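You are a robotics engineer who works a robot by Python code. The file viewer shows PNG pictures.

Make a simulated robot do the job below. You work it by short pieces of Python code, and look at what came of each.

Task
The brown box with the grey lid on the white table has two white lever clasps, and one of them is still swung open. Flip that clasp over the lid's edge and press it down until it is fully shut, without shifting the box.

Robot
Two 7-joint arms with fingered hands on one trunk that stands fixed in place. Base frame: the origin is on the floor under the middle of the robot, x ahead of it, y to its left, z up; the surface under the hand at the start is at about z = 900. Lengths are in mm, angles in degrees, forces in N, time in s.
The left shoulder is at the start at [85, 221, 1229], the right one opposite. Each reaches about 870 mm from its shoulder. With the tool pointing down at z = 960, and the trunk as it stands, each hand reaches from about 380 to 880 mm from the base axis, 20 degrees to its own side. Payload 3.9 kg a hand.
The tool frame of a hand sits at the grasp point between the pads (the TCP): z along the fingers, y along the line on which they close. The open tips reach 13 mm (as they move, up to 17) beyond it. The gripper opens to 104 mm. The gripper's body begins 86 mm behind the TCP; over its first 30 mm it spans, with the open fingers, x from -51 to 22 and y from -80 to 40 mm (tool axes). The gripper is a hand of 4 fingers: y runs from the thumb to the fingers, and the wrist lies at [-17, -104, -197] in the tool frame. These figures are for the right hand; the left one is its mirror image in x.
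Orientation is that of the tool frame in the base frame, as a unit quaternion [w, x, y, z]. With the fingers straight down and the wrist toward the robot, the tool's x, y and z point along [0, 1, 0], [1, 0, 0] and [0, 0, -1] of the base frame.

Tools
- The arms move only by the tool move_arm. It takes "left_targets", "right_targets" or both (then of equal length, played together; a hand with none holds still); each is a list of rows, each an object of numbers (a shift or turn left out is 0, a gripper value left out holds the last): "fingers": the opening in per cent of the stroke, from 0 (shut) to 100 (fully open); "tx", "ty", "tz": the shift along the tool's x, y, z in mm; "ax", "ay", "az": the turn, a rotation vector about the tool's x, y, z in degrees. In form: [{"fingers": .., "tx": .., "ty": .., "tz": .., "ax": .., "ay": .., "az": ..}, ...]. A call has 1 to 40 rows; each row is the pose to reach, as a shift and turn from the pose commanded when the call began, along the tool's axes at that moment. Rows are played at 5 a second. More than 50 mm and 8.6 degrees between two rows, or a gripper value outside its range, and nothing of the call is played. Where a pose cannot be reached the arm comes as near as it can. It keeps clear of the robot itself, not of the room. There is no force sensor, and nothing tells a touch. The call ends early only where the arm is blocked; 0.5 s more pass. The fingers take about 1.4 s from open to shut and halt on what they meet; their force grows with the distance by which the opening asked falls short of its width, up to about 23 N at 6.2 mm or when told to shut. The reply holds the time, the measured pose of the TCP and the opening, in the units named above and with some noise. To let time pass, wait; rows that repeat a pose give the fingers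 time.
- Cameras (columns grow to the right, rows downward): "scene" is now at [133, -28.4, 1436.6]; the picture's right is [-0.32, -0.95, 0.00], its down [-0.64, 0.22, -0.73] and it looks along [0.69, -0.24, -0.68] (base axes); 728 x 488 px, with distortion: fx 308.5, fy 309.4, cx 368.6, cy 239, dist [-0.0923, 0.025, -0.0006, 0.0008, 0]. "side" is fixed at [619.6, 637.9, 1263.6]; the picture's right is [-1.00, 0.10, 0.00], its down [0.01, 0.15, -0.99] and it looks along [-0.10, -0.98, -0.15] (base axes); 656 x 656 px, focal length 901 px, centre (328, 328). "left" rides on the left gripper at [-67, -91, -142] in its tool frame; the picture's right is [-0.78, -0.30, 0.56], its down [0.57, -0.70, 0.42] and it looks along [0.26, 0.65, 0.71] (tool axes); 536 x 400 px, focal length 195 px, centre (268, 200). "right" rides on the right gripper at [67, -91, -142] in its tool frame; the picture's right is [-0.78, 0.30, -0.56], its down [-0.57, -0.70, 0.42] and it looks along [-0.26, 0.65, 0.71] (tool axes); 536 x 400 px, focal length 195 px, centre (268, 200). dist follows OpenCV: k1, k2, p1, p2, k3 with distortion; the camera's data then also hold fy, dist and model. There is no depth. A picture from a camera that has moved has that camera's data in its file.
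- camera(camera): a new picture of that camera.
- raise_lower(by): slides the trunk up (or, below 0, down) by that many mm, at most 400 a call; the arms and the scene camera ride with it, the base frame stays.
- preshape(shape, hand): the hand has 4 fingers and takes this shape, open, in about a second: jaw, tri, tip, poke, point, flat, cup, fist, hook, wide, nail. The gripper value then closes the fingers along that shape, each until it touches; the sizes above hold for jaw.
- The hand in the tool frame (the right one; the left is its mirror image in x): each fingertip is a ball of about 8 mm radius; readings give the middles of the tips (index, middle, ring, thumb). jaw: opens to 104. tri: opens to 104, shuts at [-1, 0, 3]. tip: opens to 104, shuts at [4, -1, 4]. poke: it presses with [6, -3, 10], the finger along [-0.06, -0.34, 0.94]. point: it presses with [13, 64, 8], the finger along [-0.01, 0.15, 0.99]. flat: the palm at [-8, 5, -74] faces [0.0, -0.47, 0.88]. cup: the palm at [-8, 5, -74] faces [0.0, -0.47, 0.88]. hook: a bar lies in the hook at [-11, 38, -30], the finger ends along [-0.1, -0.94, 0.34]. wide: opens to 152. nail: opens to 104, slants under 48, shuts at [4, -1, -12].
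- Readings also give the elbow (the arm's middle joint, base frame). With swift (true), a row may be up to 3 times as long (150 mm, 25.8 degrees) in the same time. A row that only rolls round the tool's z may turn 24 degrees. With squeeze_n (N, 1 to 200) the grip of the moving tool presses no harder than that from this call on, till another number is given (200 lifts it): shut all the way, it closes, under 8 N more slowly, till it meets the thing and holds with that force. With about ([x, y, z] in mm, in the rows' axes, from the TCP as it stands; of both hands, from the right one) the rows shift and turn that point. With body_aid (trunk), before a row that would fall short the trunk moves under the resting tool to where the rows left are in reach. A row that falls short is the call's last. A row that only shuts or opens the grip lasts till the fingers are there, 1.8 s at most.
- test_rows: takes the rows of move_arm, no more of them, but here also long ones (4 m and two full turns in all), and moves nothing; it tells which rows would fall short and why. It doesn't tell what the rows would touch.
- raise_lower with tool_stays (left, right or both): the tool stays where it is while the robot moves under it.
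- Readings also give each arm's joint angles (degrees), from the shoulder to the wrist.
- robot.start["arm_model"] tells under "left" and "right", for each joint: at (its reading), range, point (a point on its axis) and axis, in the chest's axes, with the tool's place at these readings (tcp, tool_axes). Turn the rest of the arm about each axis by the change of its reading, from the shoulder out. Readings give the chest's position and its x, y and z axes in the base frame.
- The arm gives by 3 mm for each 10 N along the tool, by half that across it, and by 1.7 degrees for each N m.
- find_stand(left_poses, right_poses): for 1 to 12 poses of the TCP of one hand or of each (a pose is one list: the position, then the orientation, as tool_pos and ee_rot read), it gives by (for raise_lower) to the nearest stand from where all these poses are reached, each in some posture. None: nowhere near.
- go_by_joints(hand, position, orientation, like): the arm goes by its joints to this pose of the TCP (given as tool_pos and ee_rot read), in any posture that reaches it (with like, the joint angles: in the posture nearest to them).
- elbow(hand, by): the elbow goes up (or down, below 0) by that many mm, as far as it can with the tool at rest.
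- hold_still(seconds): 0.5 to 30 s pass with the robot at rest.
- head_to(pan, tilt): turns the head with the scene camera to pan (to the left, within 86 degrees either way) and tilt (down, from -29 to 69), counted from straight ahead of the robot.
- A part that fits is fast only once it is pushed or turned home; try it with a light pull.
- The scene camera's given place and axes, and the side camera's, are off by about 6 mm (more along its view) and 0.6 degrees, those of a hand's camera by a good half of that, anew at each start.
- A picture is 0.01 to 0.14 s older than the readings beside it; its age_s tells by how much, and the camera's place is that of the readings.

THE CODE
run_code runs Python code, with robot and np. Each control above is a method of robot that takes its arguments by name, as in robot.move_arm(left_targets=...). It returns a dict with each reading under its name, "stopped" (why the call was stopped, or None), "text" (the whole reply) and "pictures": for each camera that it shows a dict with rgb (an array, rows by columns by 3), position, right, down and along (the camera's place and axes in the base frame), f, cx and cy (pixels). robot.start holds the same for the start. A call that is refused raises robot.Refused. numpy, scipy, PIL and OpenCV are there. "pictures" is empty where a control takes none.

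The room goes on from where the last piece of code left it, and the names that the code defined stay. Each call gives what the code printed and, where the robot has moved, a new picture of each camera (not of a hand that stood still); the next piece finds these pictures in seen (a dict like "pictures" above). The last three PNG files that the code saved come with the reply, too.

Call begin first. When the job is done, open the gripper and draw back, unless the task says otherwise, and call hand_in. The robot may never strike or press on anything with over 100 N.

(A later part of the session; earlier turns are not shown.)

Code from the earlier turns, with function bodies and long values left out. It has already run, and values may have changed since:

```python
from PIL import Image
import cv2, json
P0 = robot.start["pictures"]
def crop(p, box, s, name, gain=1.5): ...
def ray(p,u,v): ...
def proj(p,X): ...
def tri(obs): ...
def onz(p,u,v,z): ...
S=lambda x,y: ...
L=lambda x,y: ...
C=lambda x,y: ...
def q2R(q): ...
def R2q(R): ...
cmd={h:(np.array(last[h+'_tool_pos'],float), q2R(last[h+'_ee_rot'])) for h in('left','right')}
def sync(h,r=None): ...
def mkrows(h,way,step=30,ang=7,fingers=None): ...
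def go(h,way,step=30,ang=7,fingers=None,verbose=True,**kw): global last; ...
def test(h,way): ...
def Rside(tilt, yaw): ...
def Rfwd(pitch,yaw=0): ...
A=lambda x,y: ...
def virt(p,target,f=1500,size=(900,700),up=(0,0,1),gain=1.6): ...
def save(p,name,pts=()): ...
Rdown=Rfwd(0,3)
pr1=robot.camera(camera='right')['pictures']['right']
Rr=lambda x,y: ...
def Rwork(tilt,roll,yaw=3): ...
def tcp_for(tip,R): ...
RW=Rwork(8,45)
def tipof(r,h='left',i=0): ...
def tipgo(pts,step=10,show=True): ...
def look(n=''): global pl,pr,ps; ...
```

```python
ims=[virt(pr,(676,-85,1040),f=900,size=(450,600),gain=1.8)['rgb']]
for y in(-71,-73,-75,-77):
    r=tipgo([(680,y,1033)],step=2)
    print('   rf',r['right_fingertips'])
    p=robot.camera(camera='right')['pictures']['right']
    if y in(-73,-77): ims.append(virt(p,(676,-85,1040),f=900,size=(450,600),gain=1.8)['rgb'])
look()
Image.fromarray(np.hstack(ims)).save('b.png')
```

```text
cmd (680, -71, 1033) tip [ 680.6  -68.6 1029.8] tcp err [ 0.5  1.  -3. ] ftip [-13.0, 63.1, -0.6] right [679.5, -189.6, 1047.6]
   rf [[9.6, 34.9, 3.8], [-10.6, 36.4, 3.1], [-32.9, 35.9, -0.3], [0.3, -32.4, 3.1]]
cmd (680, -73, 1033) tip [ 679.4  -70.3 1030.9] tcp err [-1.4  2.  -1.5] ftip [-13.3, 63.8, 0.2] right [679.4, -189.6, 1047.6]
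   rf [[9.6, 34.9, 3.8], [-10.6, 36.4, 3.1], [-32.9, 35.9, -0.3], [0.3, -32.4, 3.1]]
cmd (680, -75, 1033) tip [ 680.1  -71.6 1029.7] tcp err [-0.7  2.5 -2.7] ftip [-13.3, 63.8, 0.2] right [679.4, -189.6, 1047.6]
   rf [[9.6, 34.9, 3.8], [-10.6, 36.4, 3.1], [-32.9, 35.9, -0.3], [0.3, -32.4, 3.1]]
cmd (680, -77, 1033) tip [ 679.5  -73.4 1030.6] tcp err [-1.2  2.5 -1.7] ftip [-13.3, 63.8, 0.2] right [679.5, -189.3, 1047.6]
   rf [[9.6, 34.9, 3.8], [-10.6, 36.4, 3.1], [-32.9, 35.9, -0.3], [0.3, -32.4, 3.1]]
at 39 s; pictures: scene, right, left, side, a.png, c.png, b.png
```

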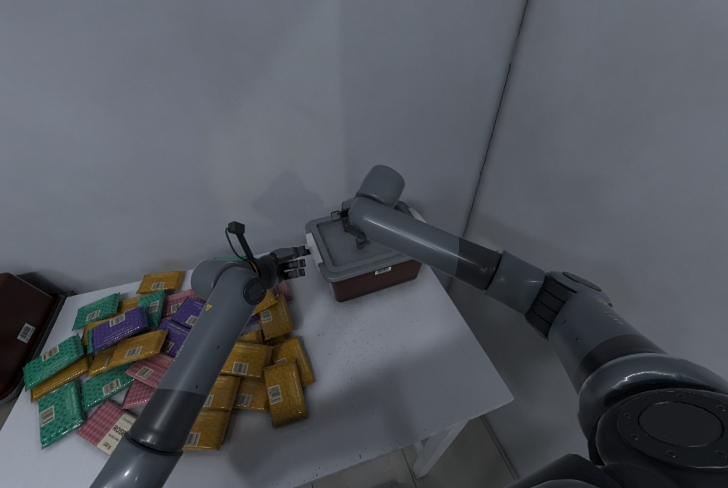

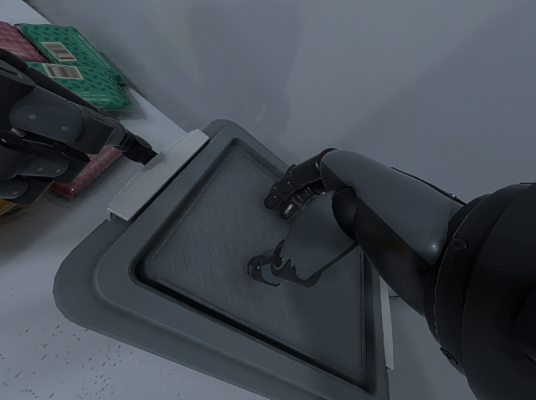

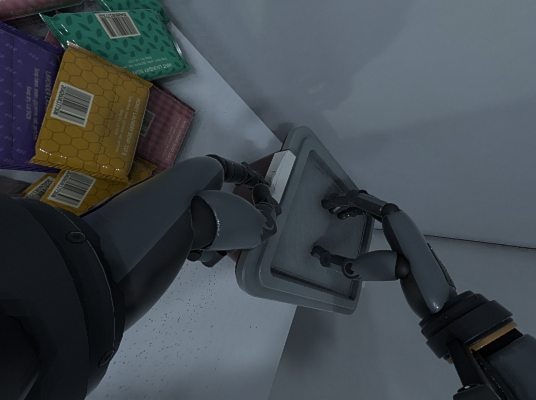

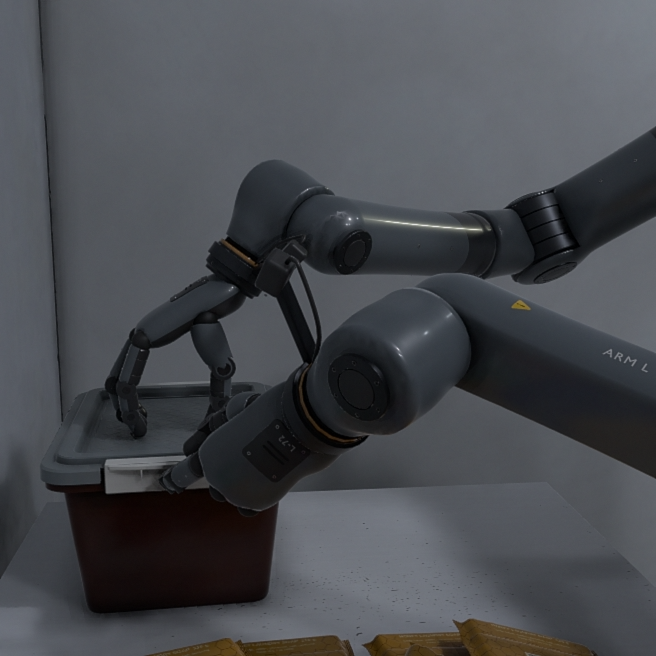

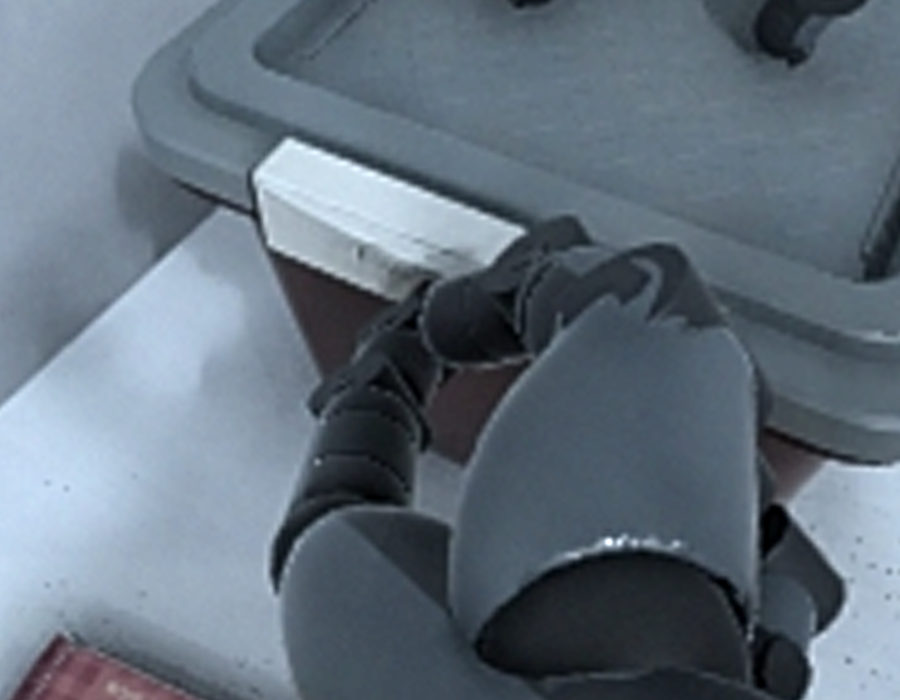

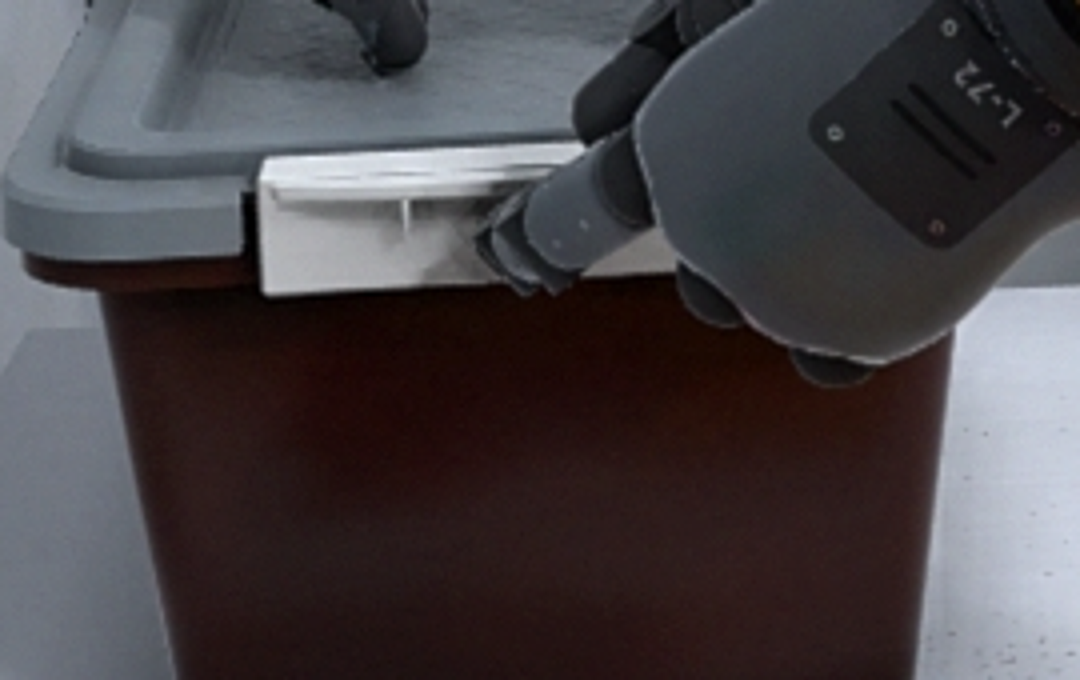

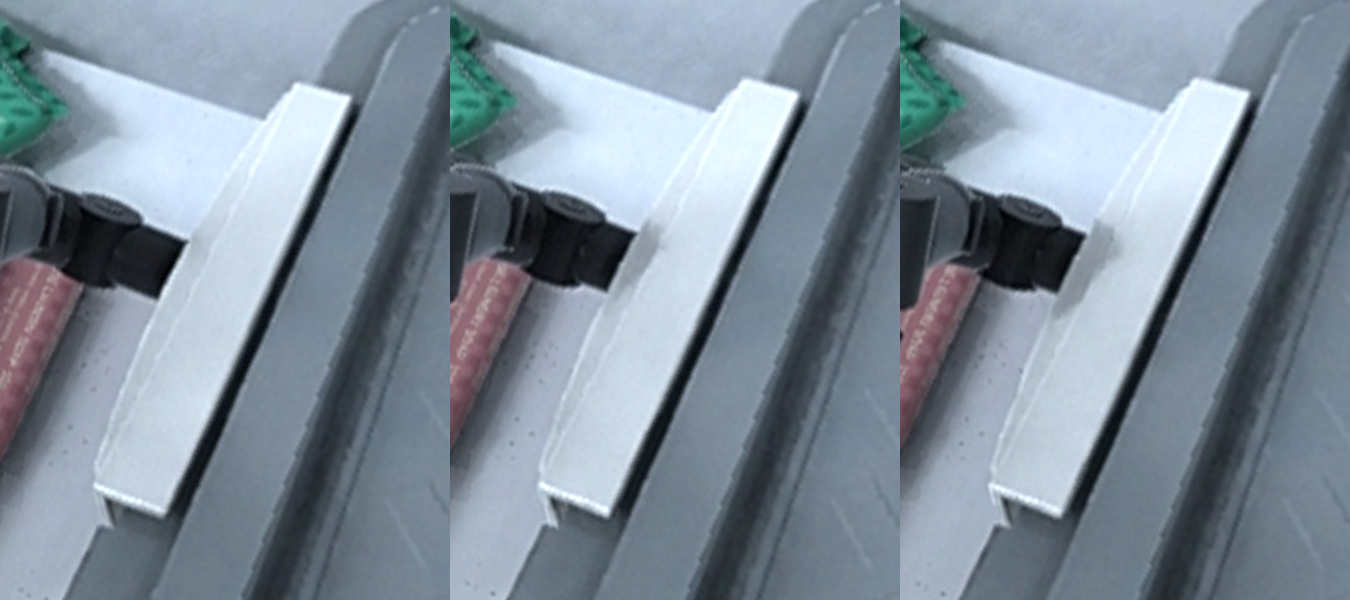

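```python
def shift(p,q,box):
    x0,y0,x1,y1=box
    a=cv2.cvtColor(p['rgb'],cv2.COLOR_RGB2GRAY).astype(np.float32)[y0:y1,x0:x1]
    b=cv2.cvtColor(q['rgb'],cv2.COLOR_RGB2GRAY).astype(np.float32)[y0:y1,x0:x1]
    W=np.eye(2,3,dtype=np.float32)
    cc,W=cv2.findTransformECC(a,b,W,cv2.MOTION_TRANSLATION,(3,100,1e-6),None,3)
    return np.round(W[:,2],2)
def boxshift(q): return [shift(P0['side'],q,b).tolist() for b in[(32,440,95,500),(70,580,130,625),(235,570,290,615)]]
print(boxshift(ps))
ims=[virt(pr,(676,-85,1040),f=900,size=(450,600),gain=1.8)['rgb']]
for y in(-78.5,-80):
    r=tipgo([(680,y,1033)],step=2)
    p=robot.camera(camera='right')['pictures']['right']; q=robot.camera(camera='side')['pictures']['side']
    bs=boxshift(q); print(bs)
    ims.append(virt(p,(676,-85,1040),f=900,size=(450,600),gain=1.8)['rgb'])
    if np.abs(bs).max()>1.0: break
Image.fromarray(np.hstack(ims)).save('b.png')
```

```text
[[0.009999999776482582, 0.009999999776482582], [1.649999976158142, 1.5399999618530273], [0.2199999988079071, -0.15000000596046448]]
cmd (680, -78.5, 1033) tip [ 680.   -72.1 1030.2] tcp err [-0.4  5.1 -2. ] ftip [-13.0, 63.7, 0.2] right [679.3, -189.5, 1047.7]
[[0.4399999976158142, -0.4000000059604645], [1.8799999952316284, 0.699999988079071], [0.25, -0.4399999976158142]]
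at 40 s; pictures: scene, side, b.png
```

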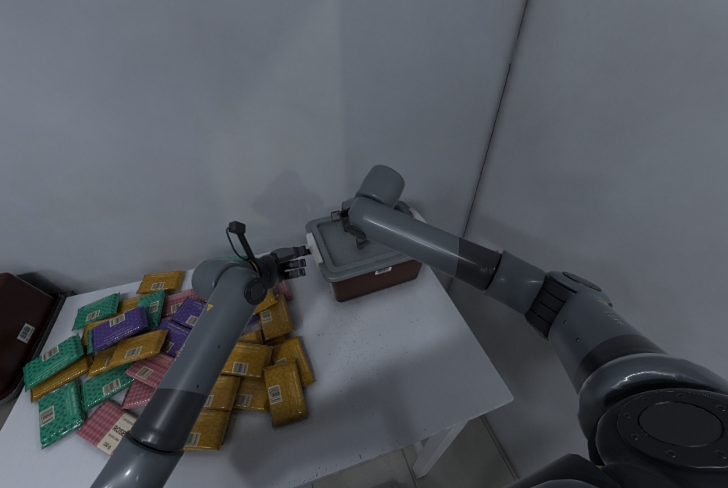

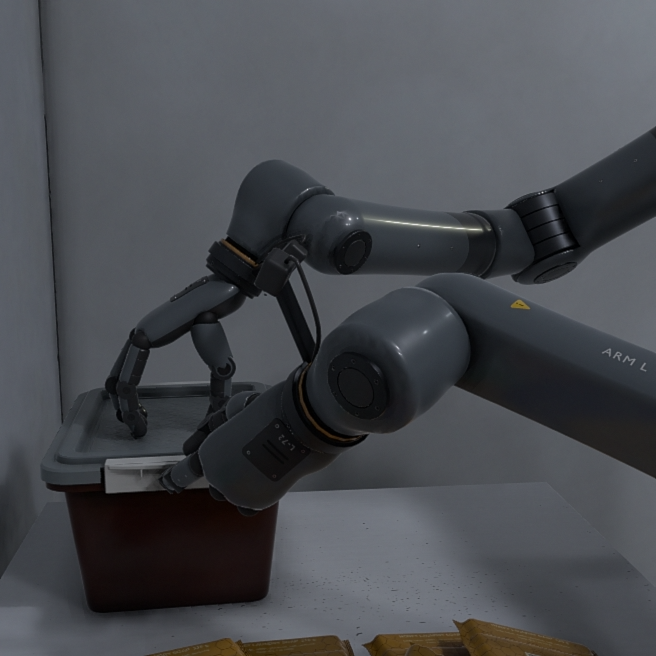

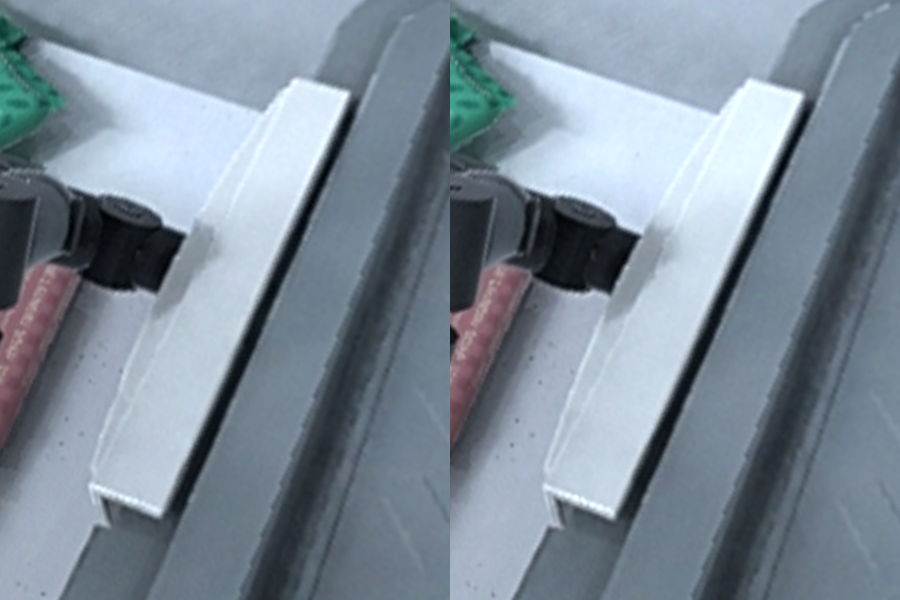

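```python
r=tipgo([(679,-60,1033),(677,-25,1036)],step=8)
r=go('right',[((680,-190,1055),Rdown)],step=4)
r=go('right',[((670,-260,1130),Rdown)],step=25)
r=go('left',[(tcp_for((672,10,1090),RW),RW),((640,50,1100),Rfwd(45)),((655,-4,1030),None)])
pb=robot.camera(camera='left')['pictures']['left']; print(pb['position'])
vb=virt(pb,(630,-85,1030),f=1300); save(vb,'a.png')
q=robot.camera(camera='side')['pictures']['side']; print(boxshift(q))
```

```text
cmd (677, -25, 1036) tip [ 676.4  -22.5 1033.7] tcp err [-1.2  1.9 -1.6] ftip [-13.0, 63.7, 0.2] right [679.3, -189.9, 1047.7]
right t 42.7 pos [ 680.5 -190.9 1052.8] err [ 0.5 -0.9 -2.2] rot err [-0.09  0.24 -0.  ] open 58.8
right t 44.3 pos [ 669.9 -260.6 1129.2] err [-0.1 -0.6 -0.8] rot err [-0.08  0.08 -0.  ] open 58.6
left t 50.0 pos [ 653.1   -1.6 1028.6] err [-1.9  2.4 -1.4] rot err [ 0.07 -0.15  0.03] open 0.0
[ 490.2  -70.7 1062.7]
[[0.9700000286102295, -0.2199999988079071], [1.5800000429153442, -0.27000001072883606], [0.33000001311302185, -0.25]]
at 50 s; pictures: scene, right, left, side, a.png
```

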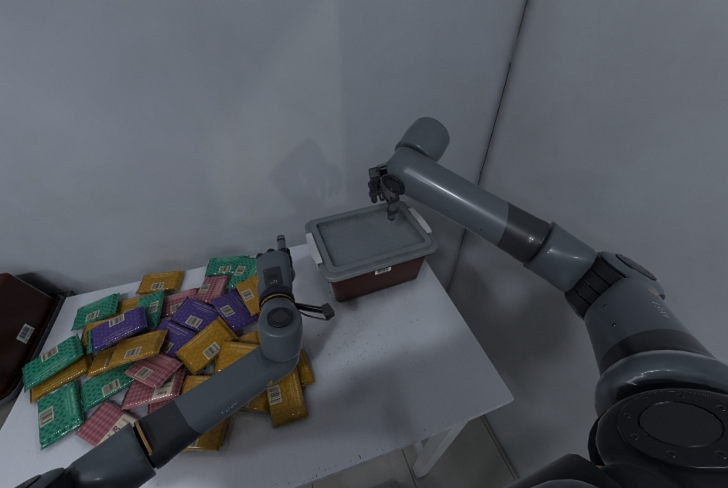

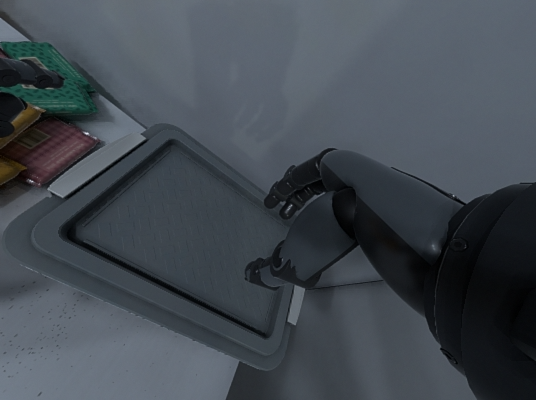

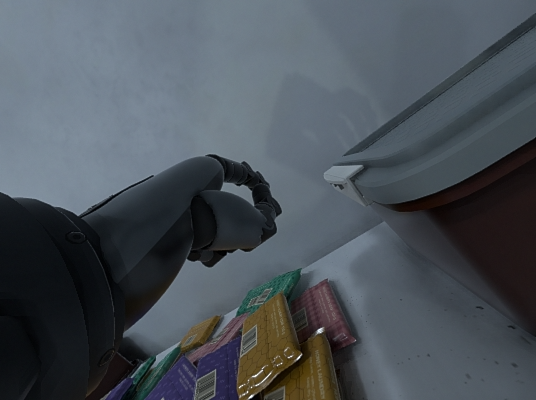

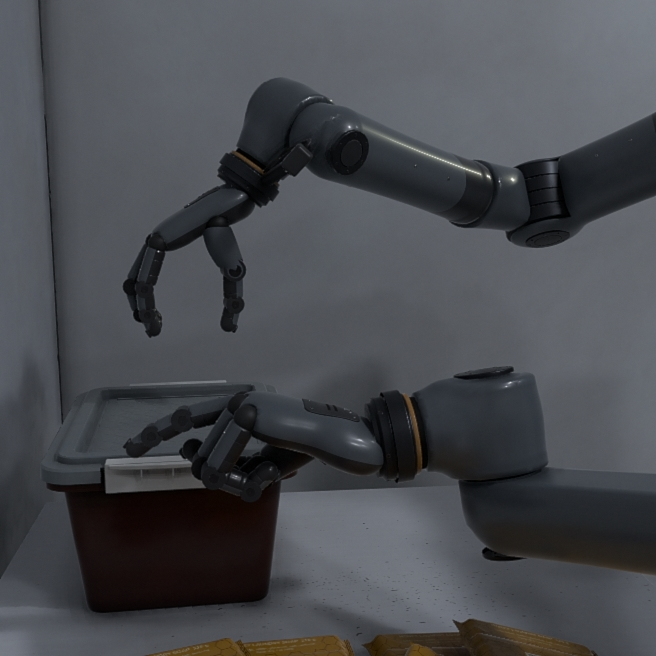

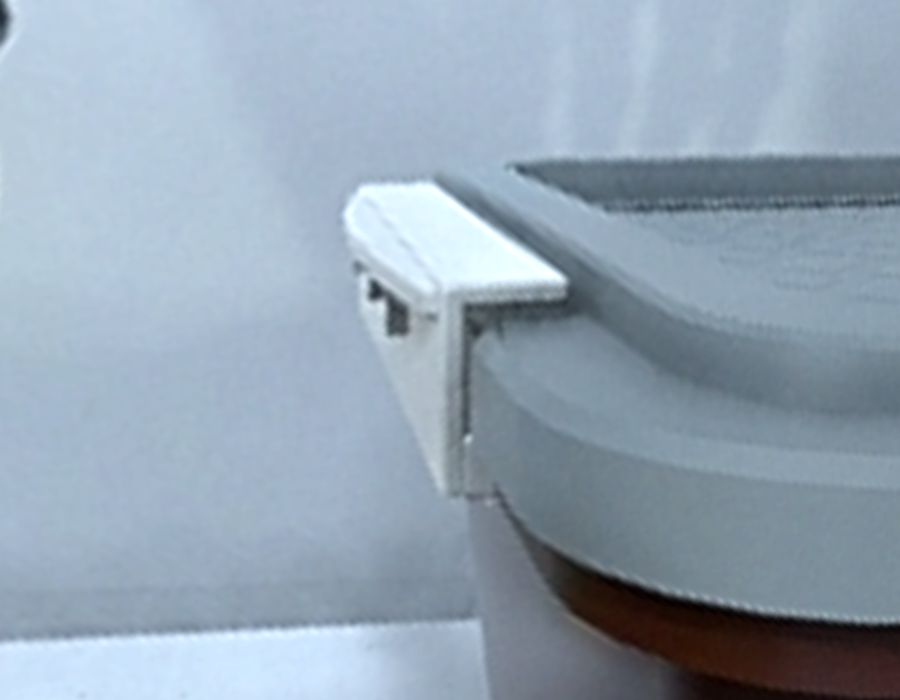

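```python
r=go('right',[((560,-340,1190),Rdown)],fingers=100)
r=go('left',[((640,20,1110),None),((626,-32,1132),Rfwd(0,3))])
pc=robot.camera(camera='left')['pictures']['left']; print(pc['position'], pr1['position'])
a=virt(pc,(675,-90,1038),f=1400,size=(500,800))['rgb']; b=virt(pr1,(697,-368,1043),f=1400,size=(500,800))['rgb'][:,::-1]
Image.fromarray(np.hstack([a,b])).save('a.png')
```

```text
right t 51.7 pos [ 560.7 -339.  1191.1] err [0.7 1.  1.1] rot err [-0.08  0.08 -0.  ] open 104.0
left t 54.2 pos [ 624.3  -30.5 1130. ] err [-1.7  1.5 -2. ] rot err [ 0.    0.   -0.16] open 0.0
[ 537.2 -102.2 1271.8] [ 545.9 -357.2 1273.5]
at 54 s; pictures: scene, right, left, side, a.png
```

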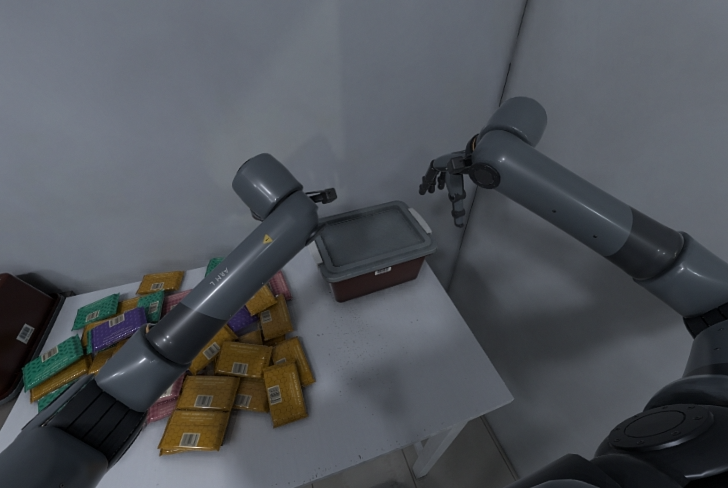

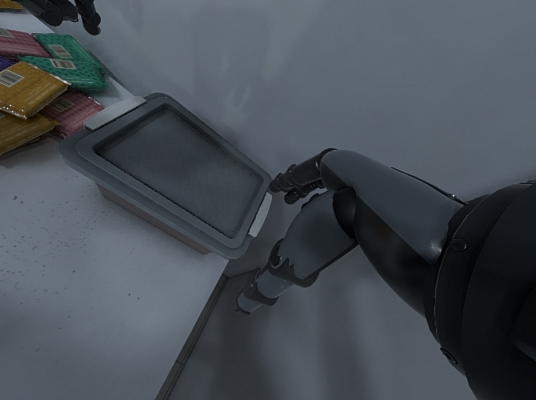

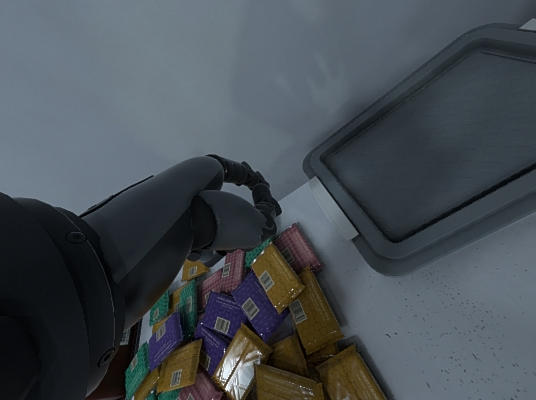

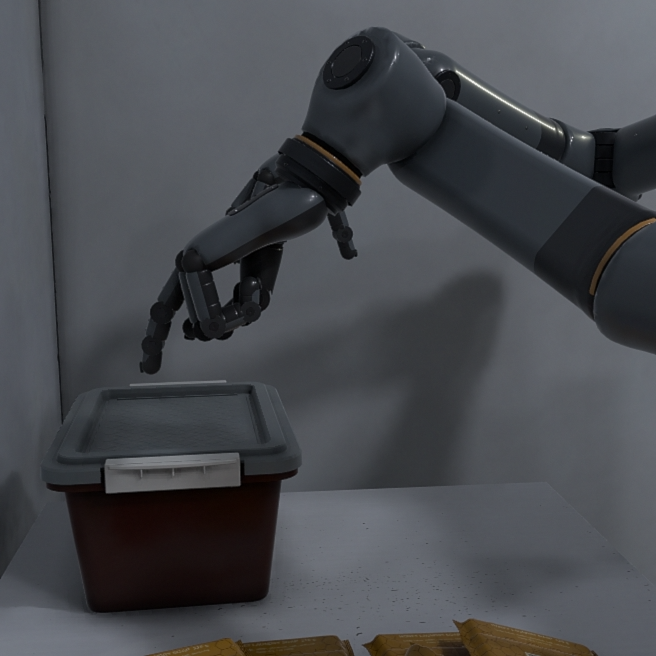

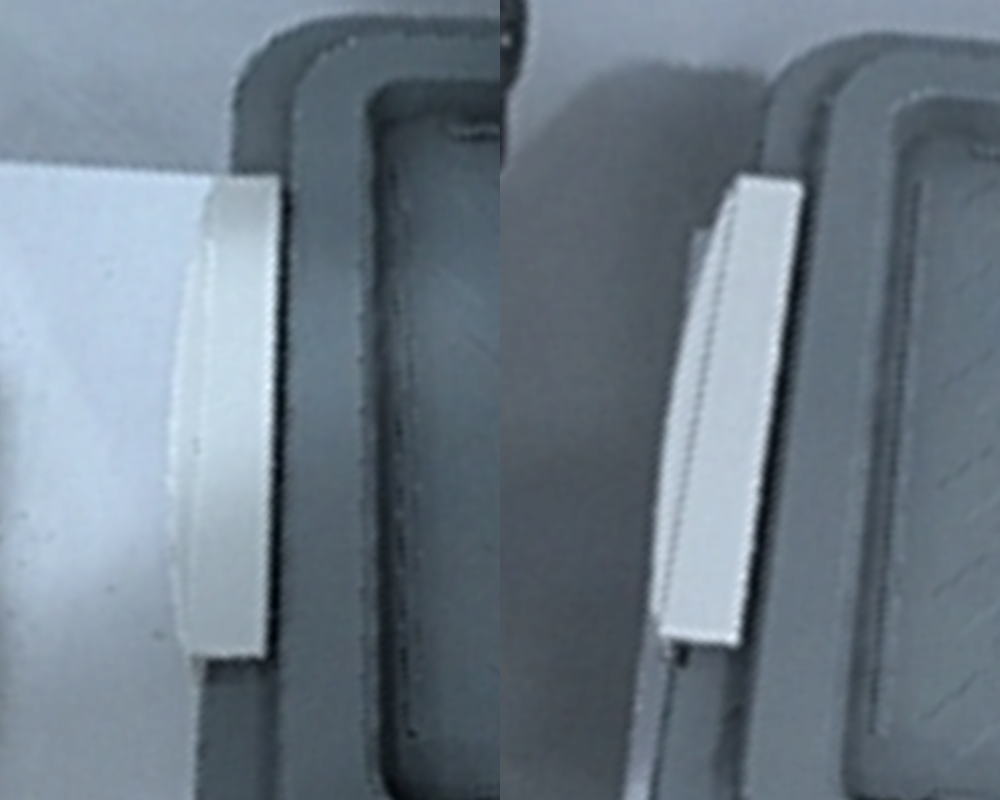

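```python
r=go('left',[((570,170,1180),None)])
r=robot.preshape(shape='jaw',hand='left'); last=r
r=robot.hold_still(seconds=3); print(r['left_opening'],r['right_opening'])
q=robot.camera(camera='side')['pictures']['side']; print(boxshift(q))
a=np.clip(np.hstack([P0['side']['rgb'][360:630,20:320],q['rgb'][360:630,20:320]])*1.7,0,255).astype(np.uint8)
Image.fromarray(a).resize((1200,540),Image.BICUBIC).save('a.png')
s=robot.camera(camera='scene')['pictures']['scene']; crop(s,(285,185,455,315),6,'b.png')
```

```text
left t 56.3 pos [ 568.3  172.5 1179.2] err [-1.7  2.5 -0.8] rot err [ 0.08 -0.08 -0.16] open 0.0
101.6 104.0
[[0.4300000071525574, -0.4099999964237213], [0.8199999928474426, -0.49000000953674316], [0.1599999964237213, -0.10999999940395355]]
at 60 s; pictures: scene, left, side, a.png, b.png
```

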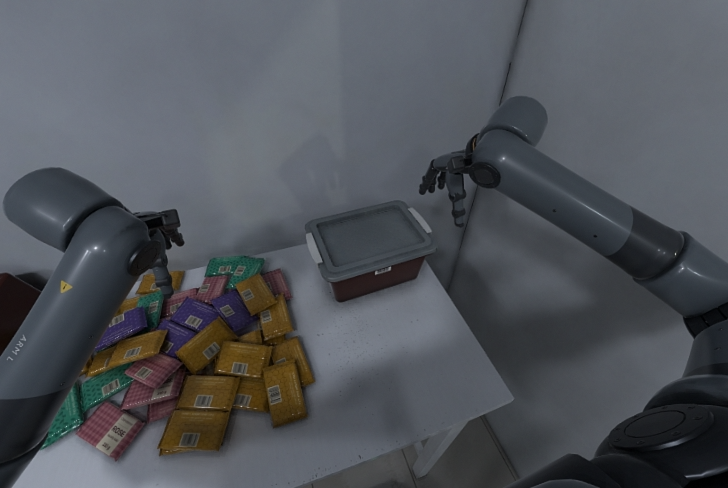

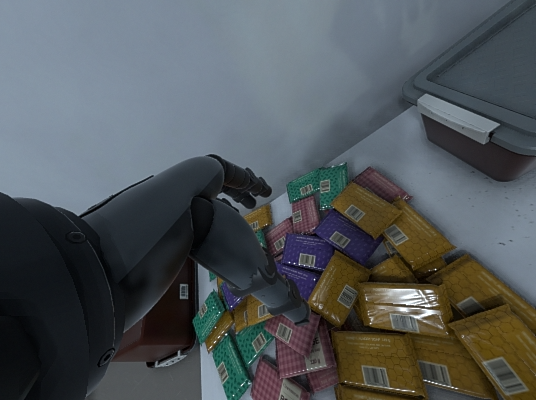

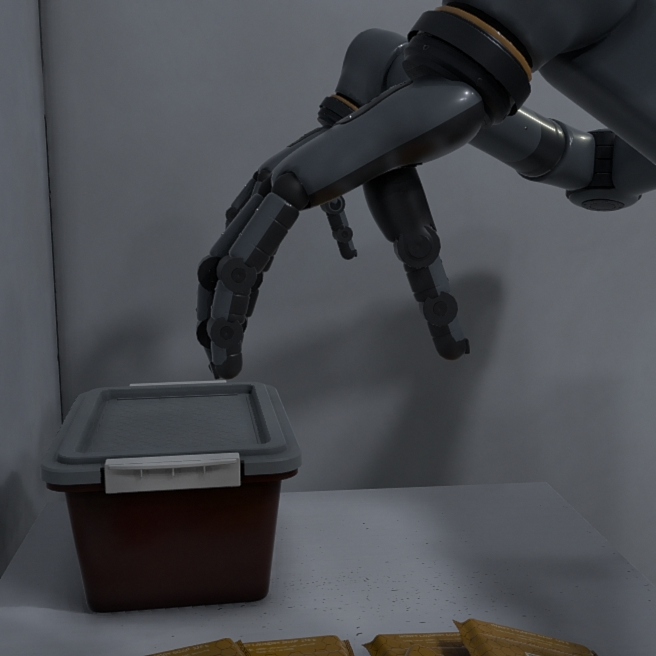

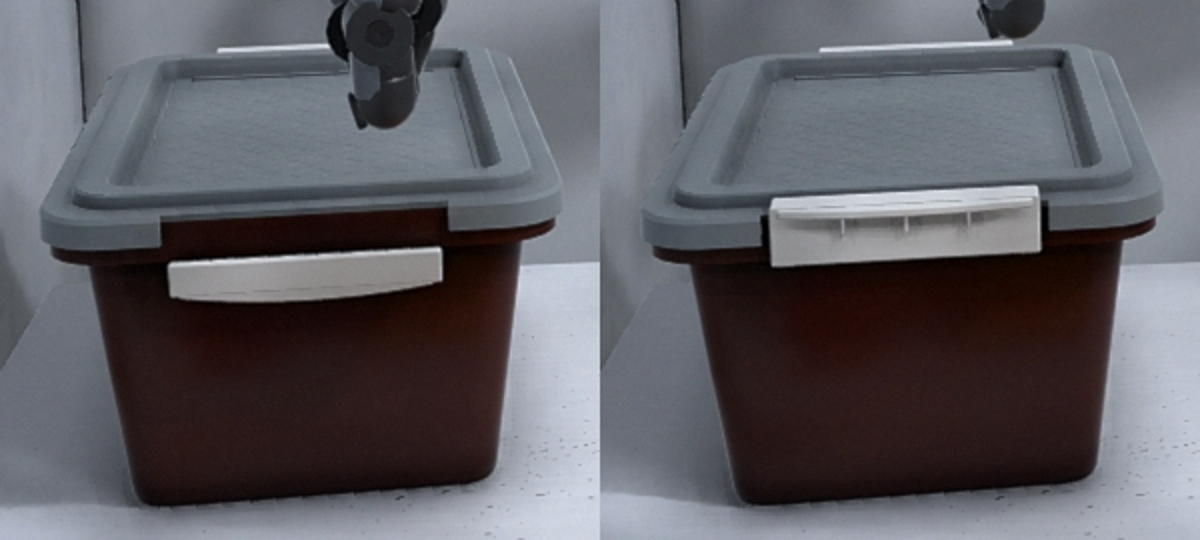

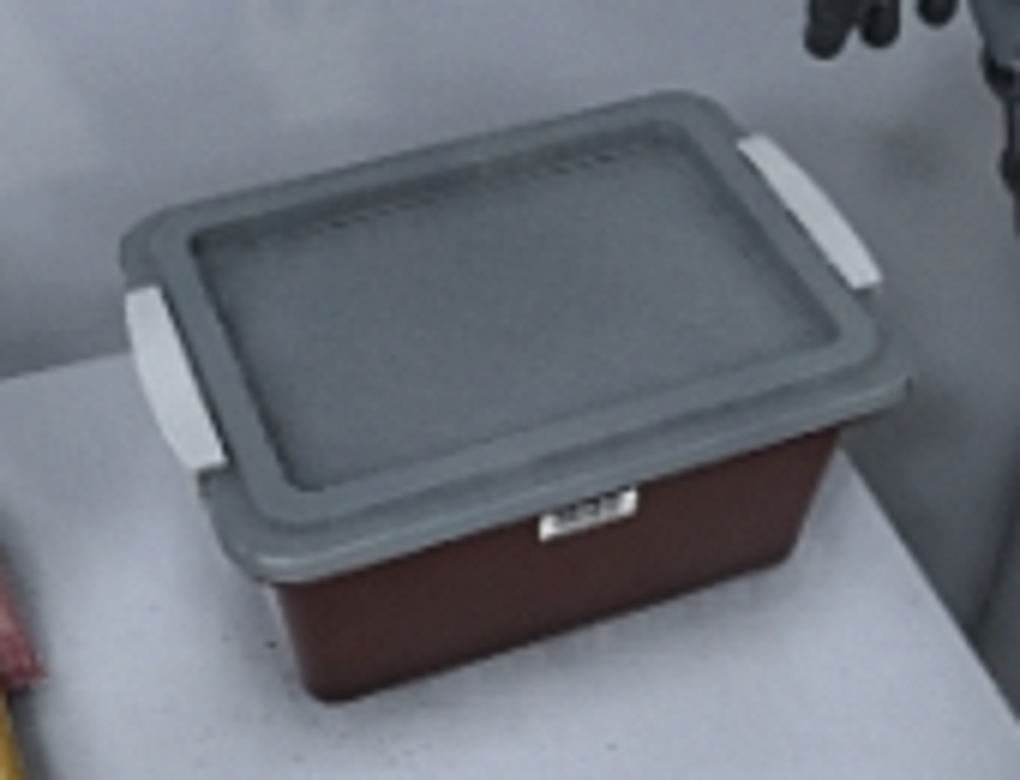

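Request:
hand_in()

```text
Handed in.
```

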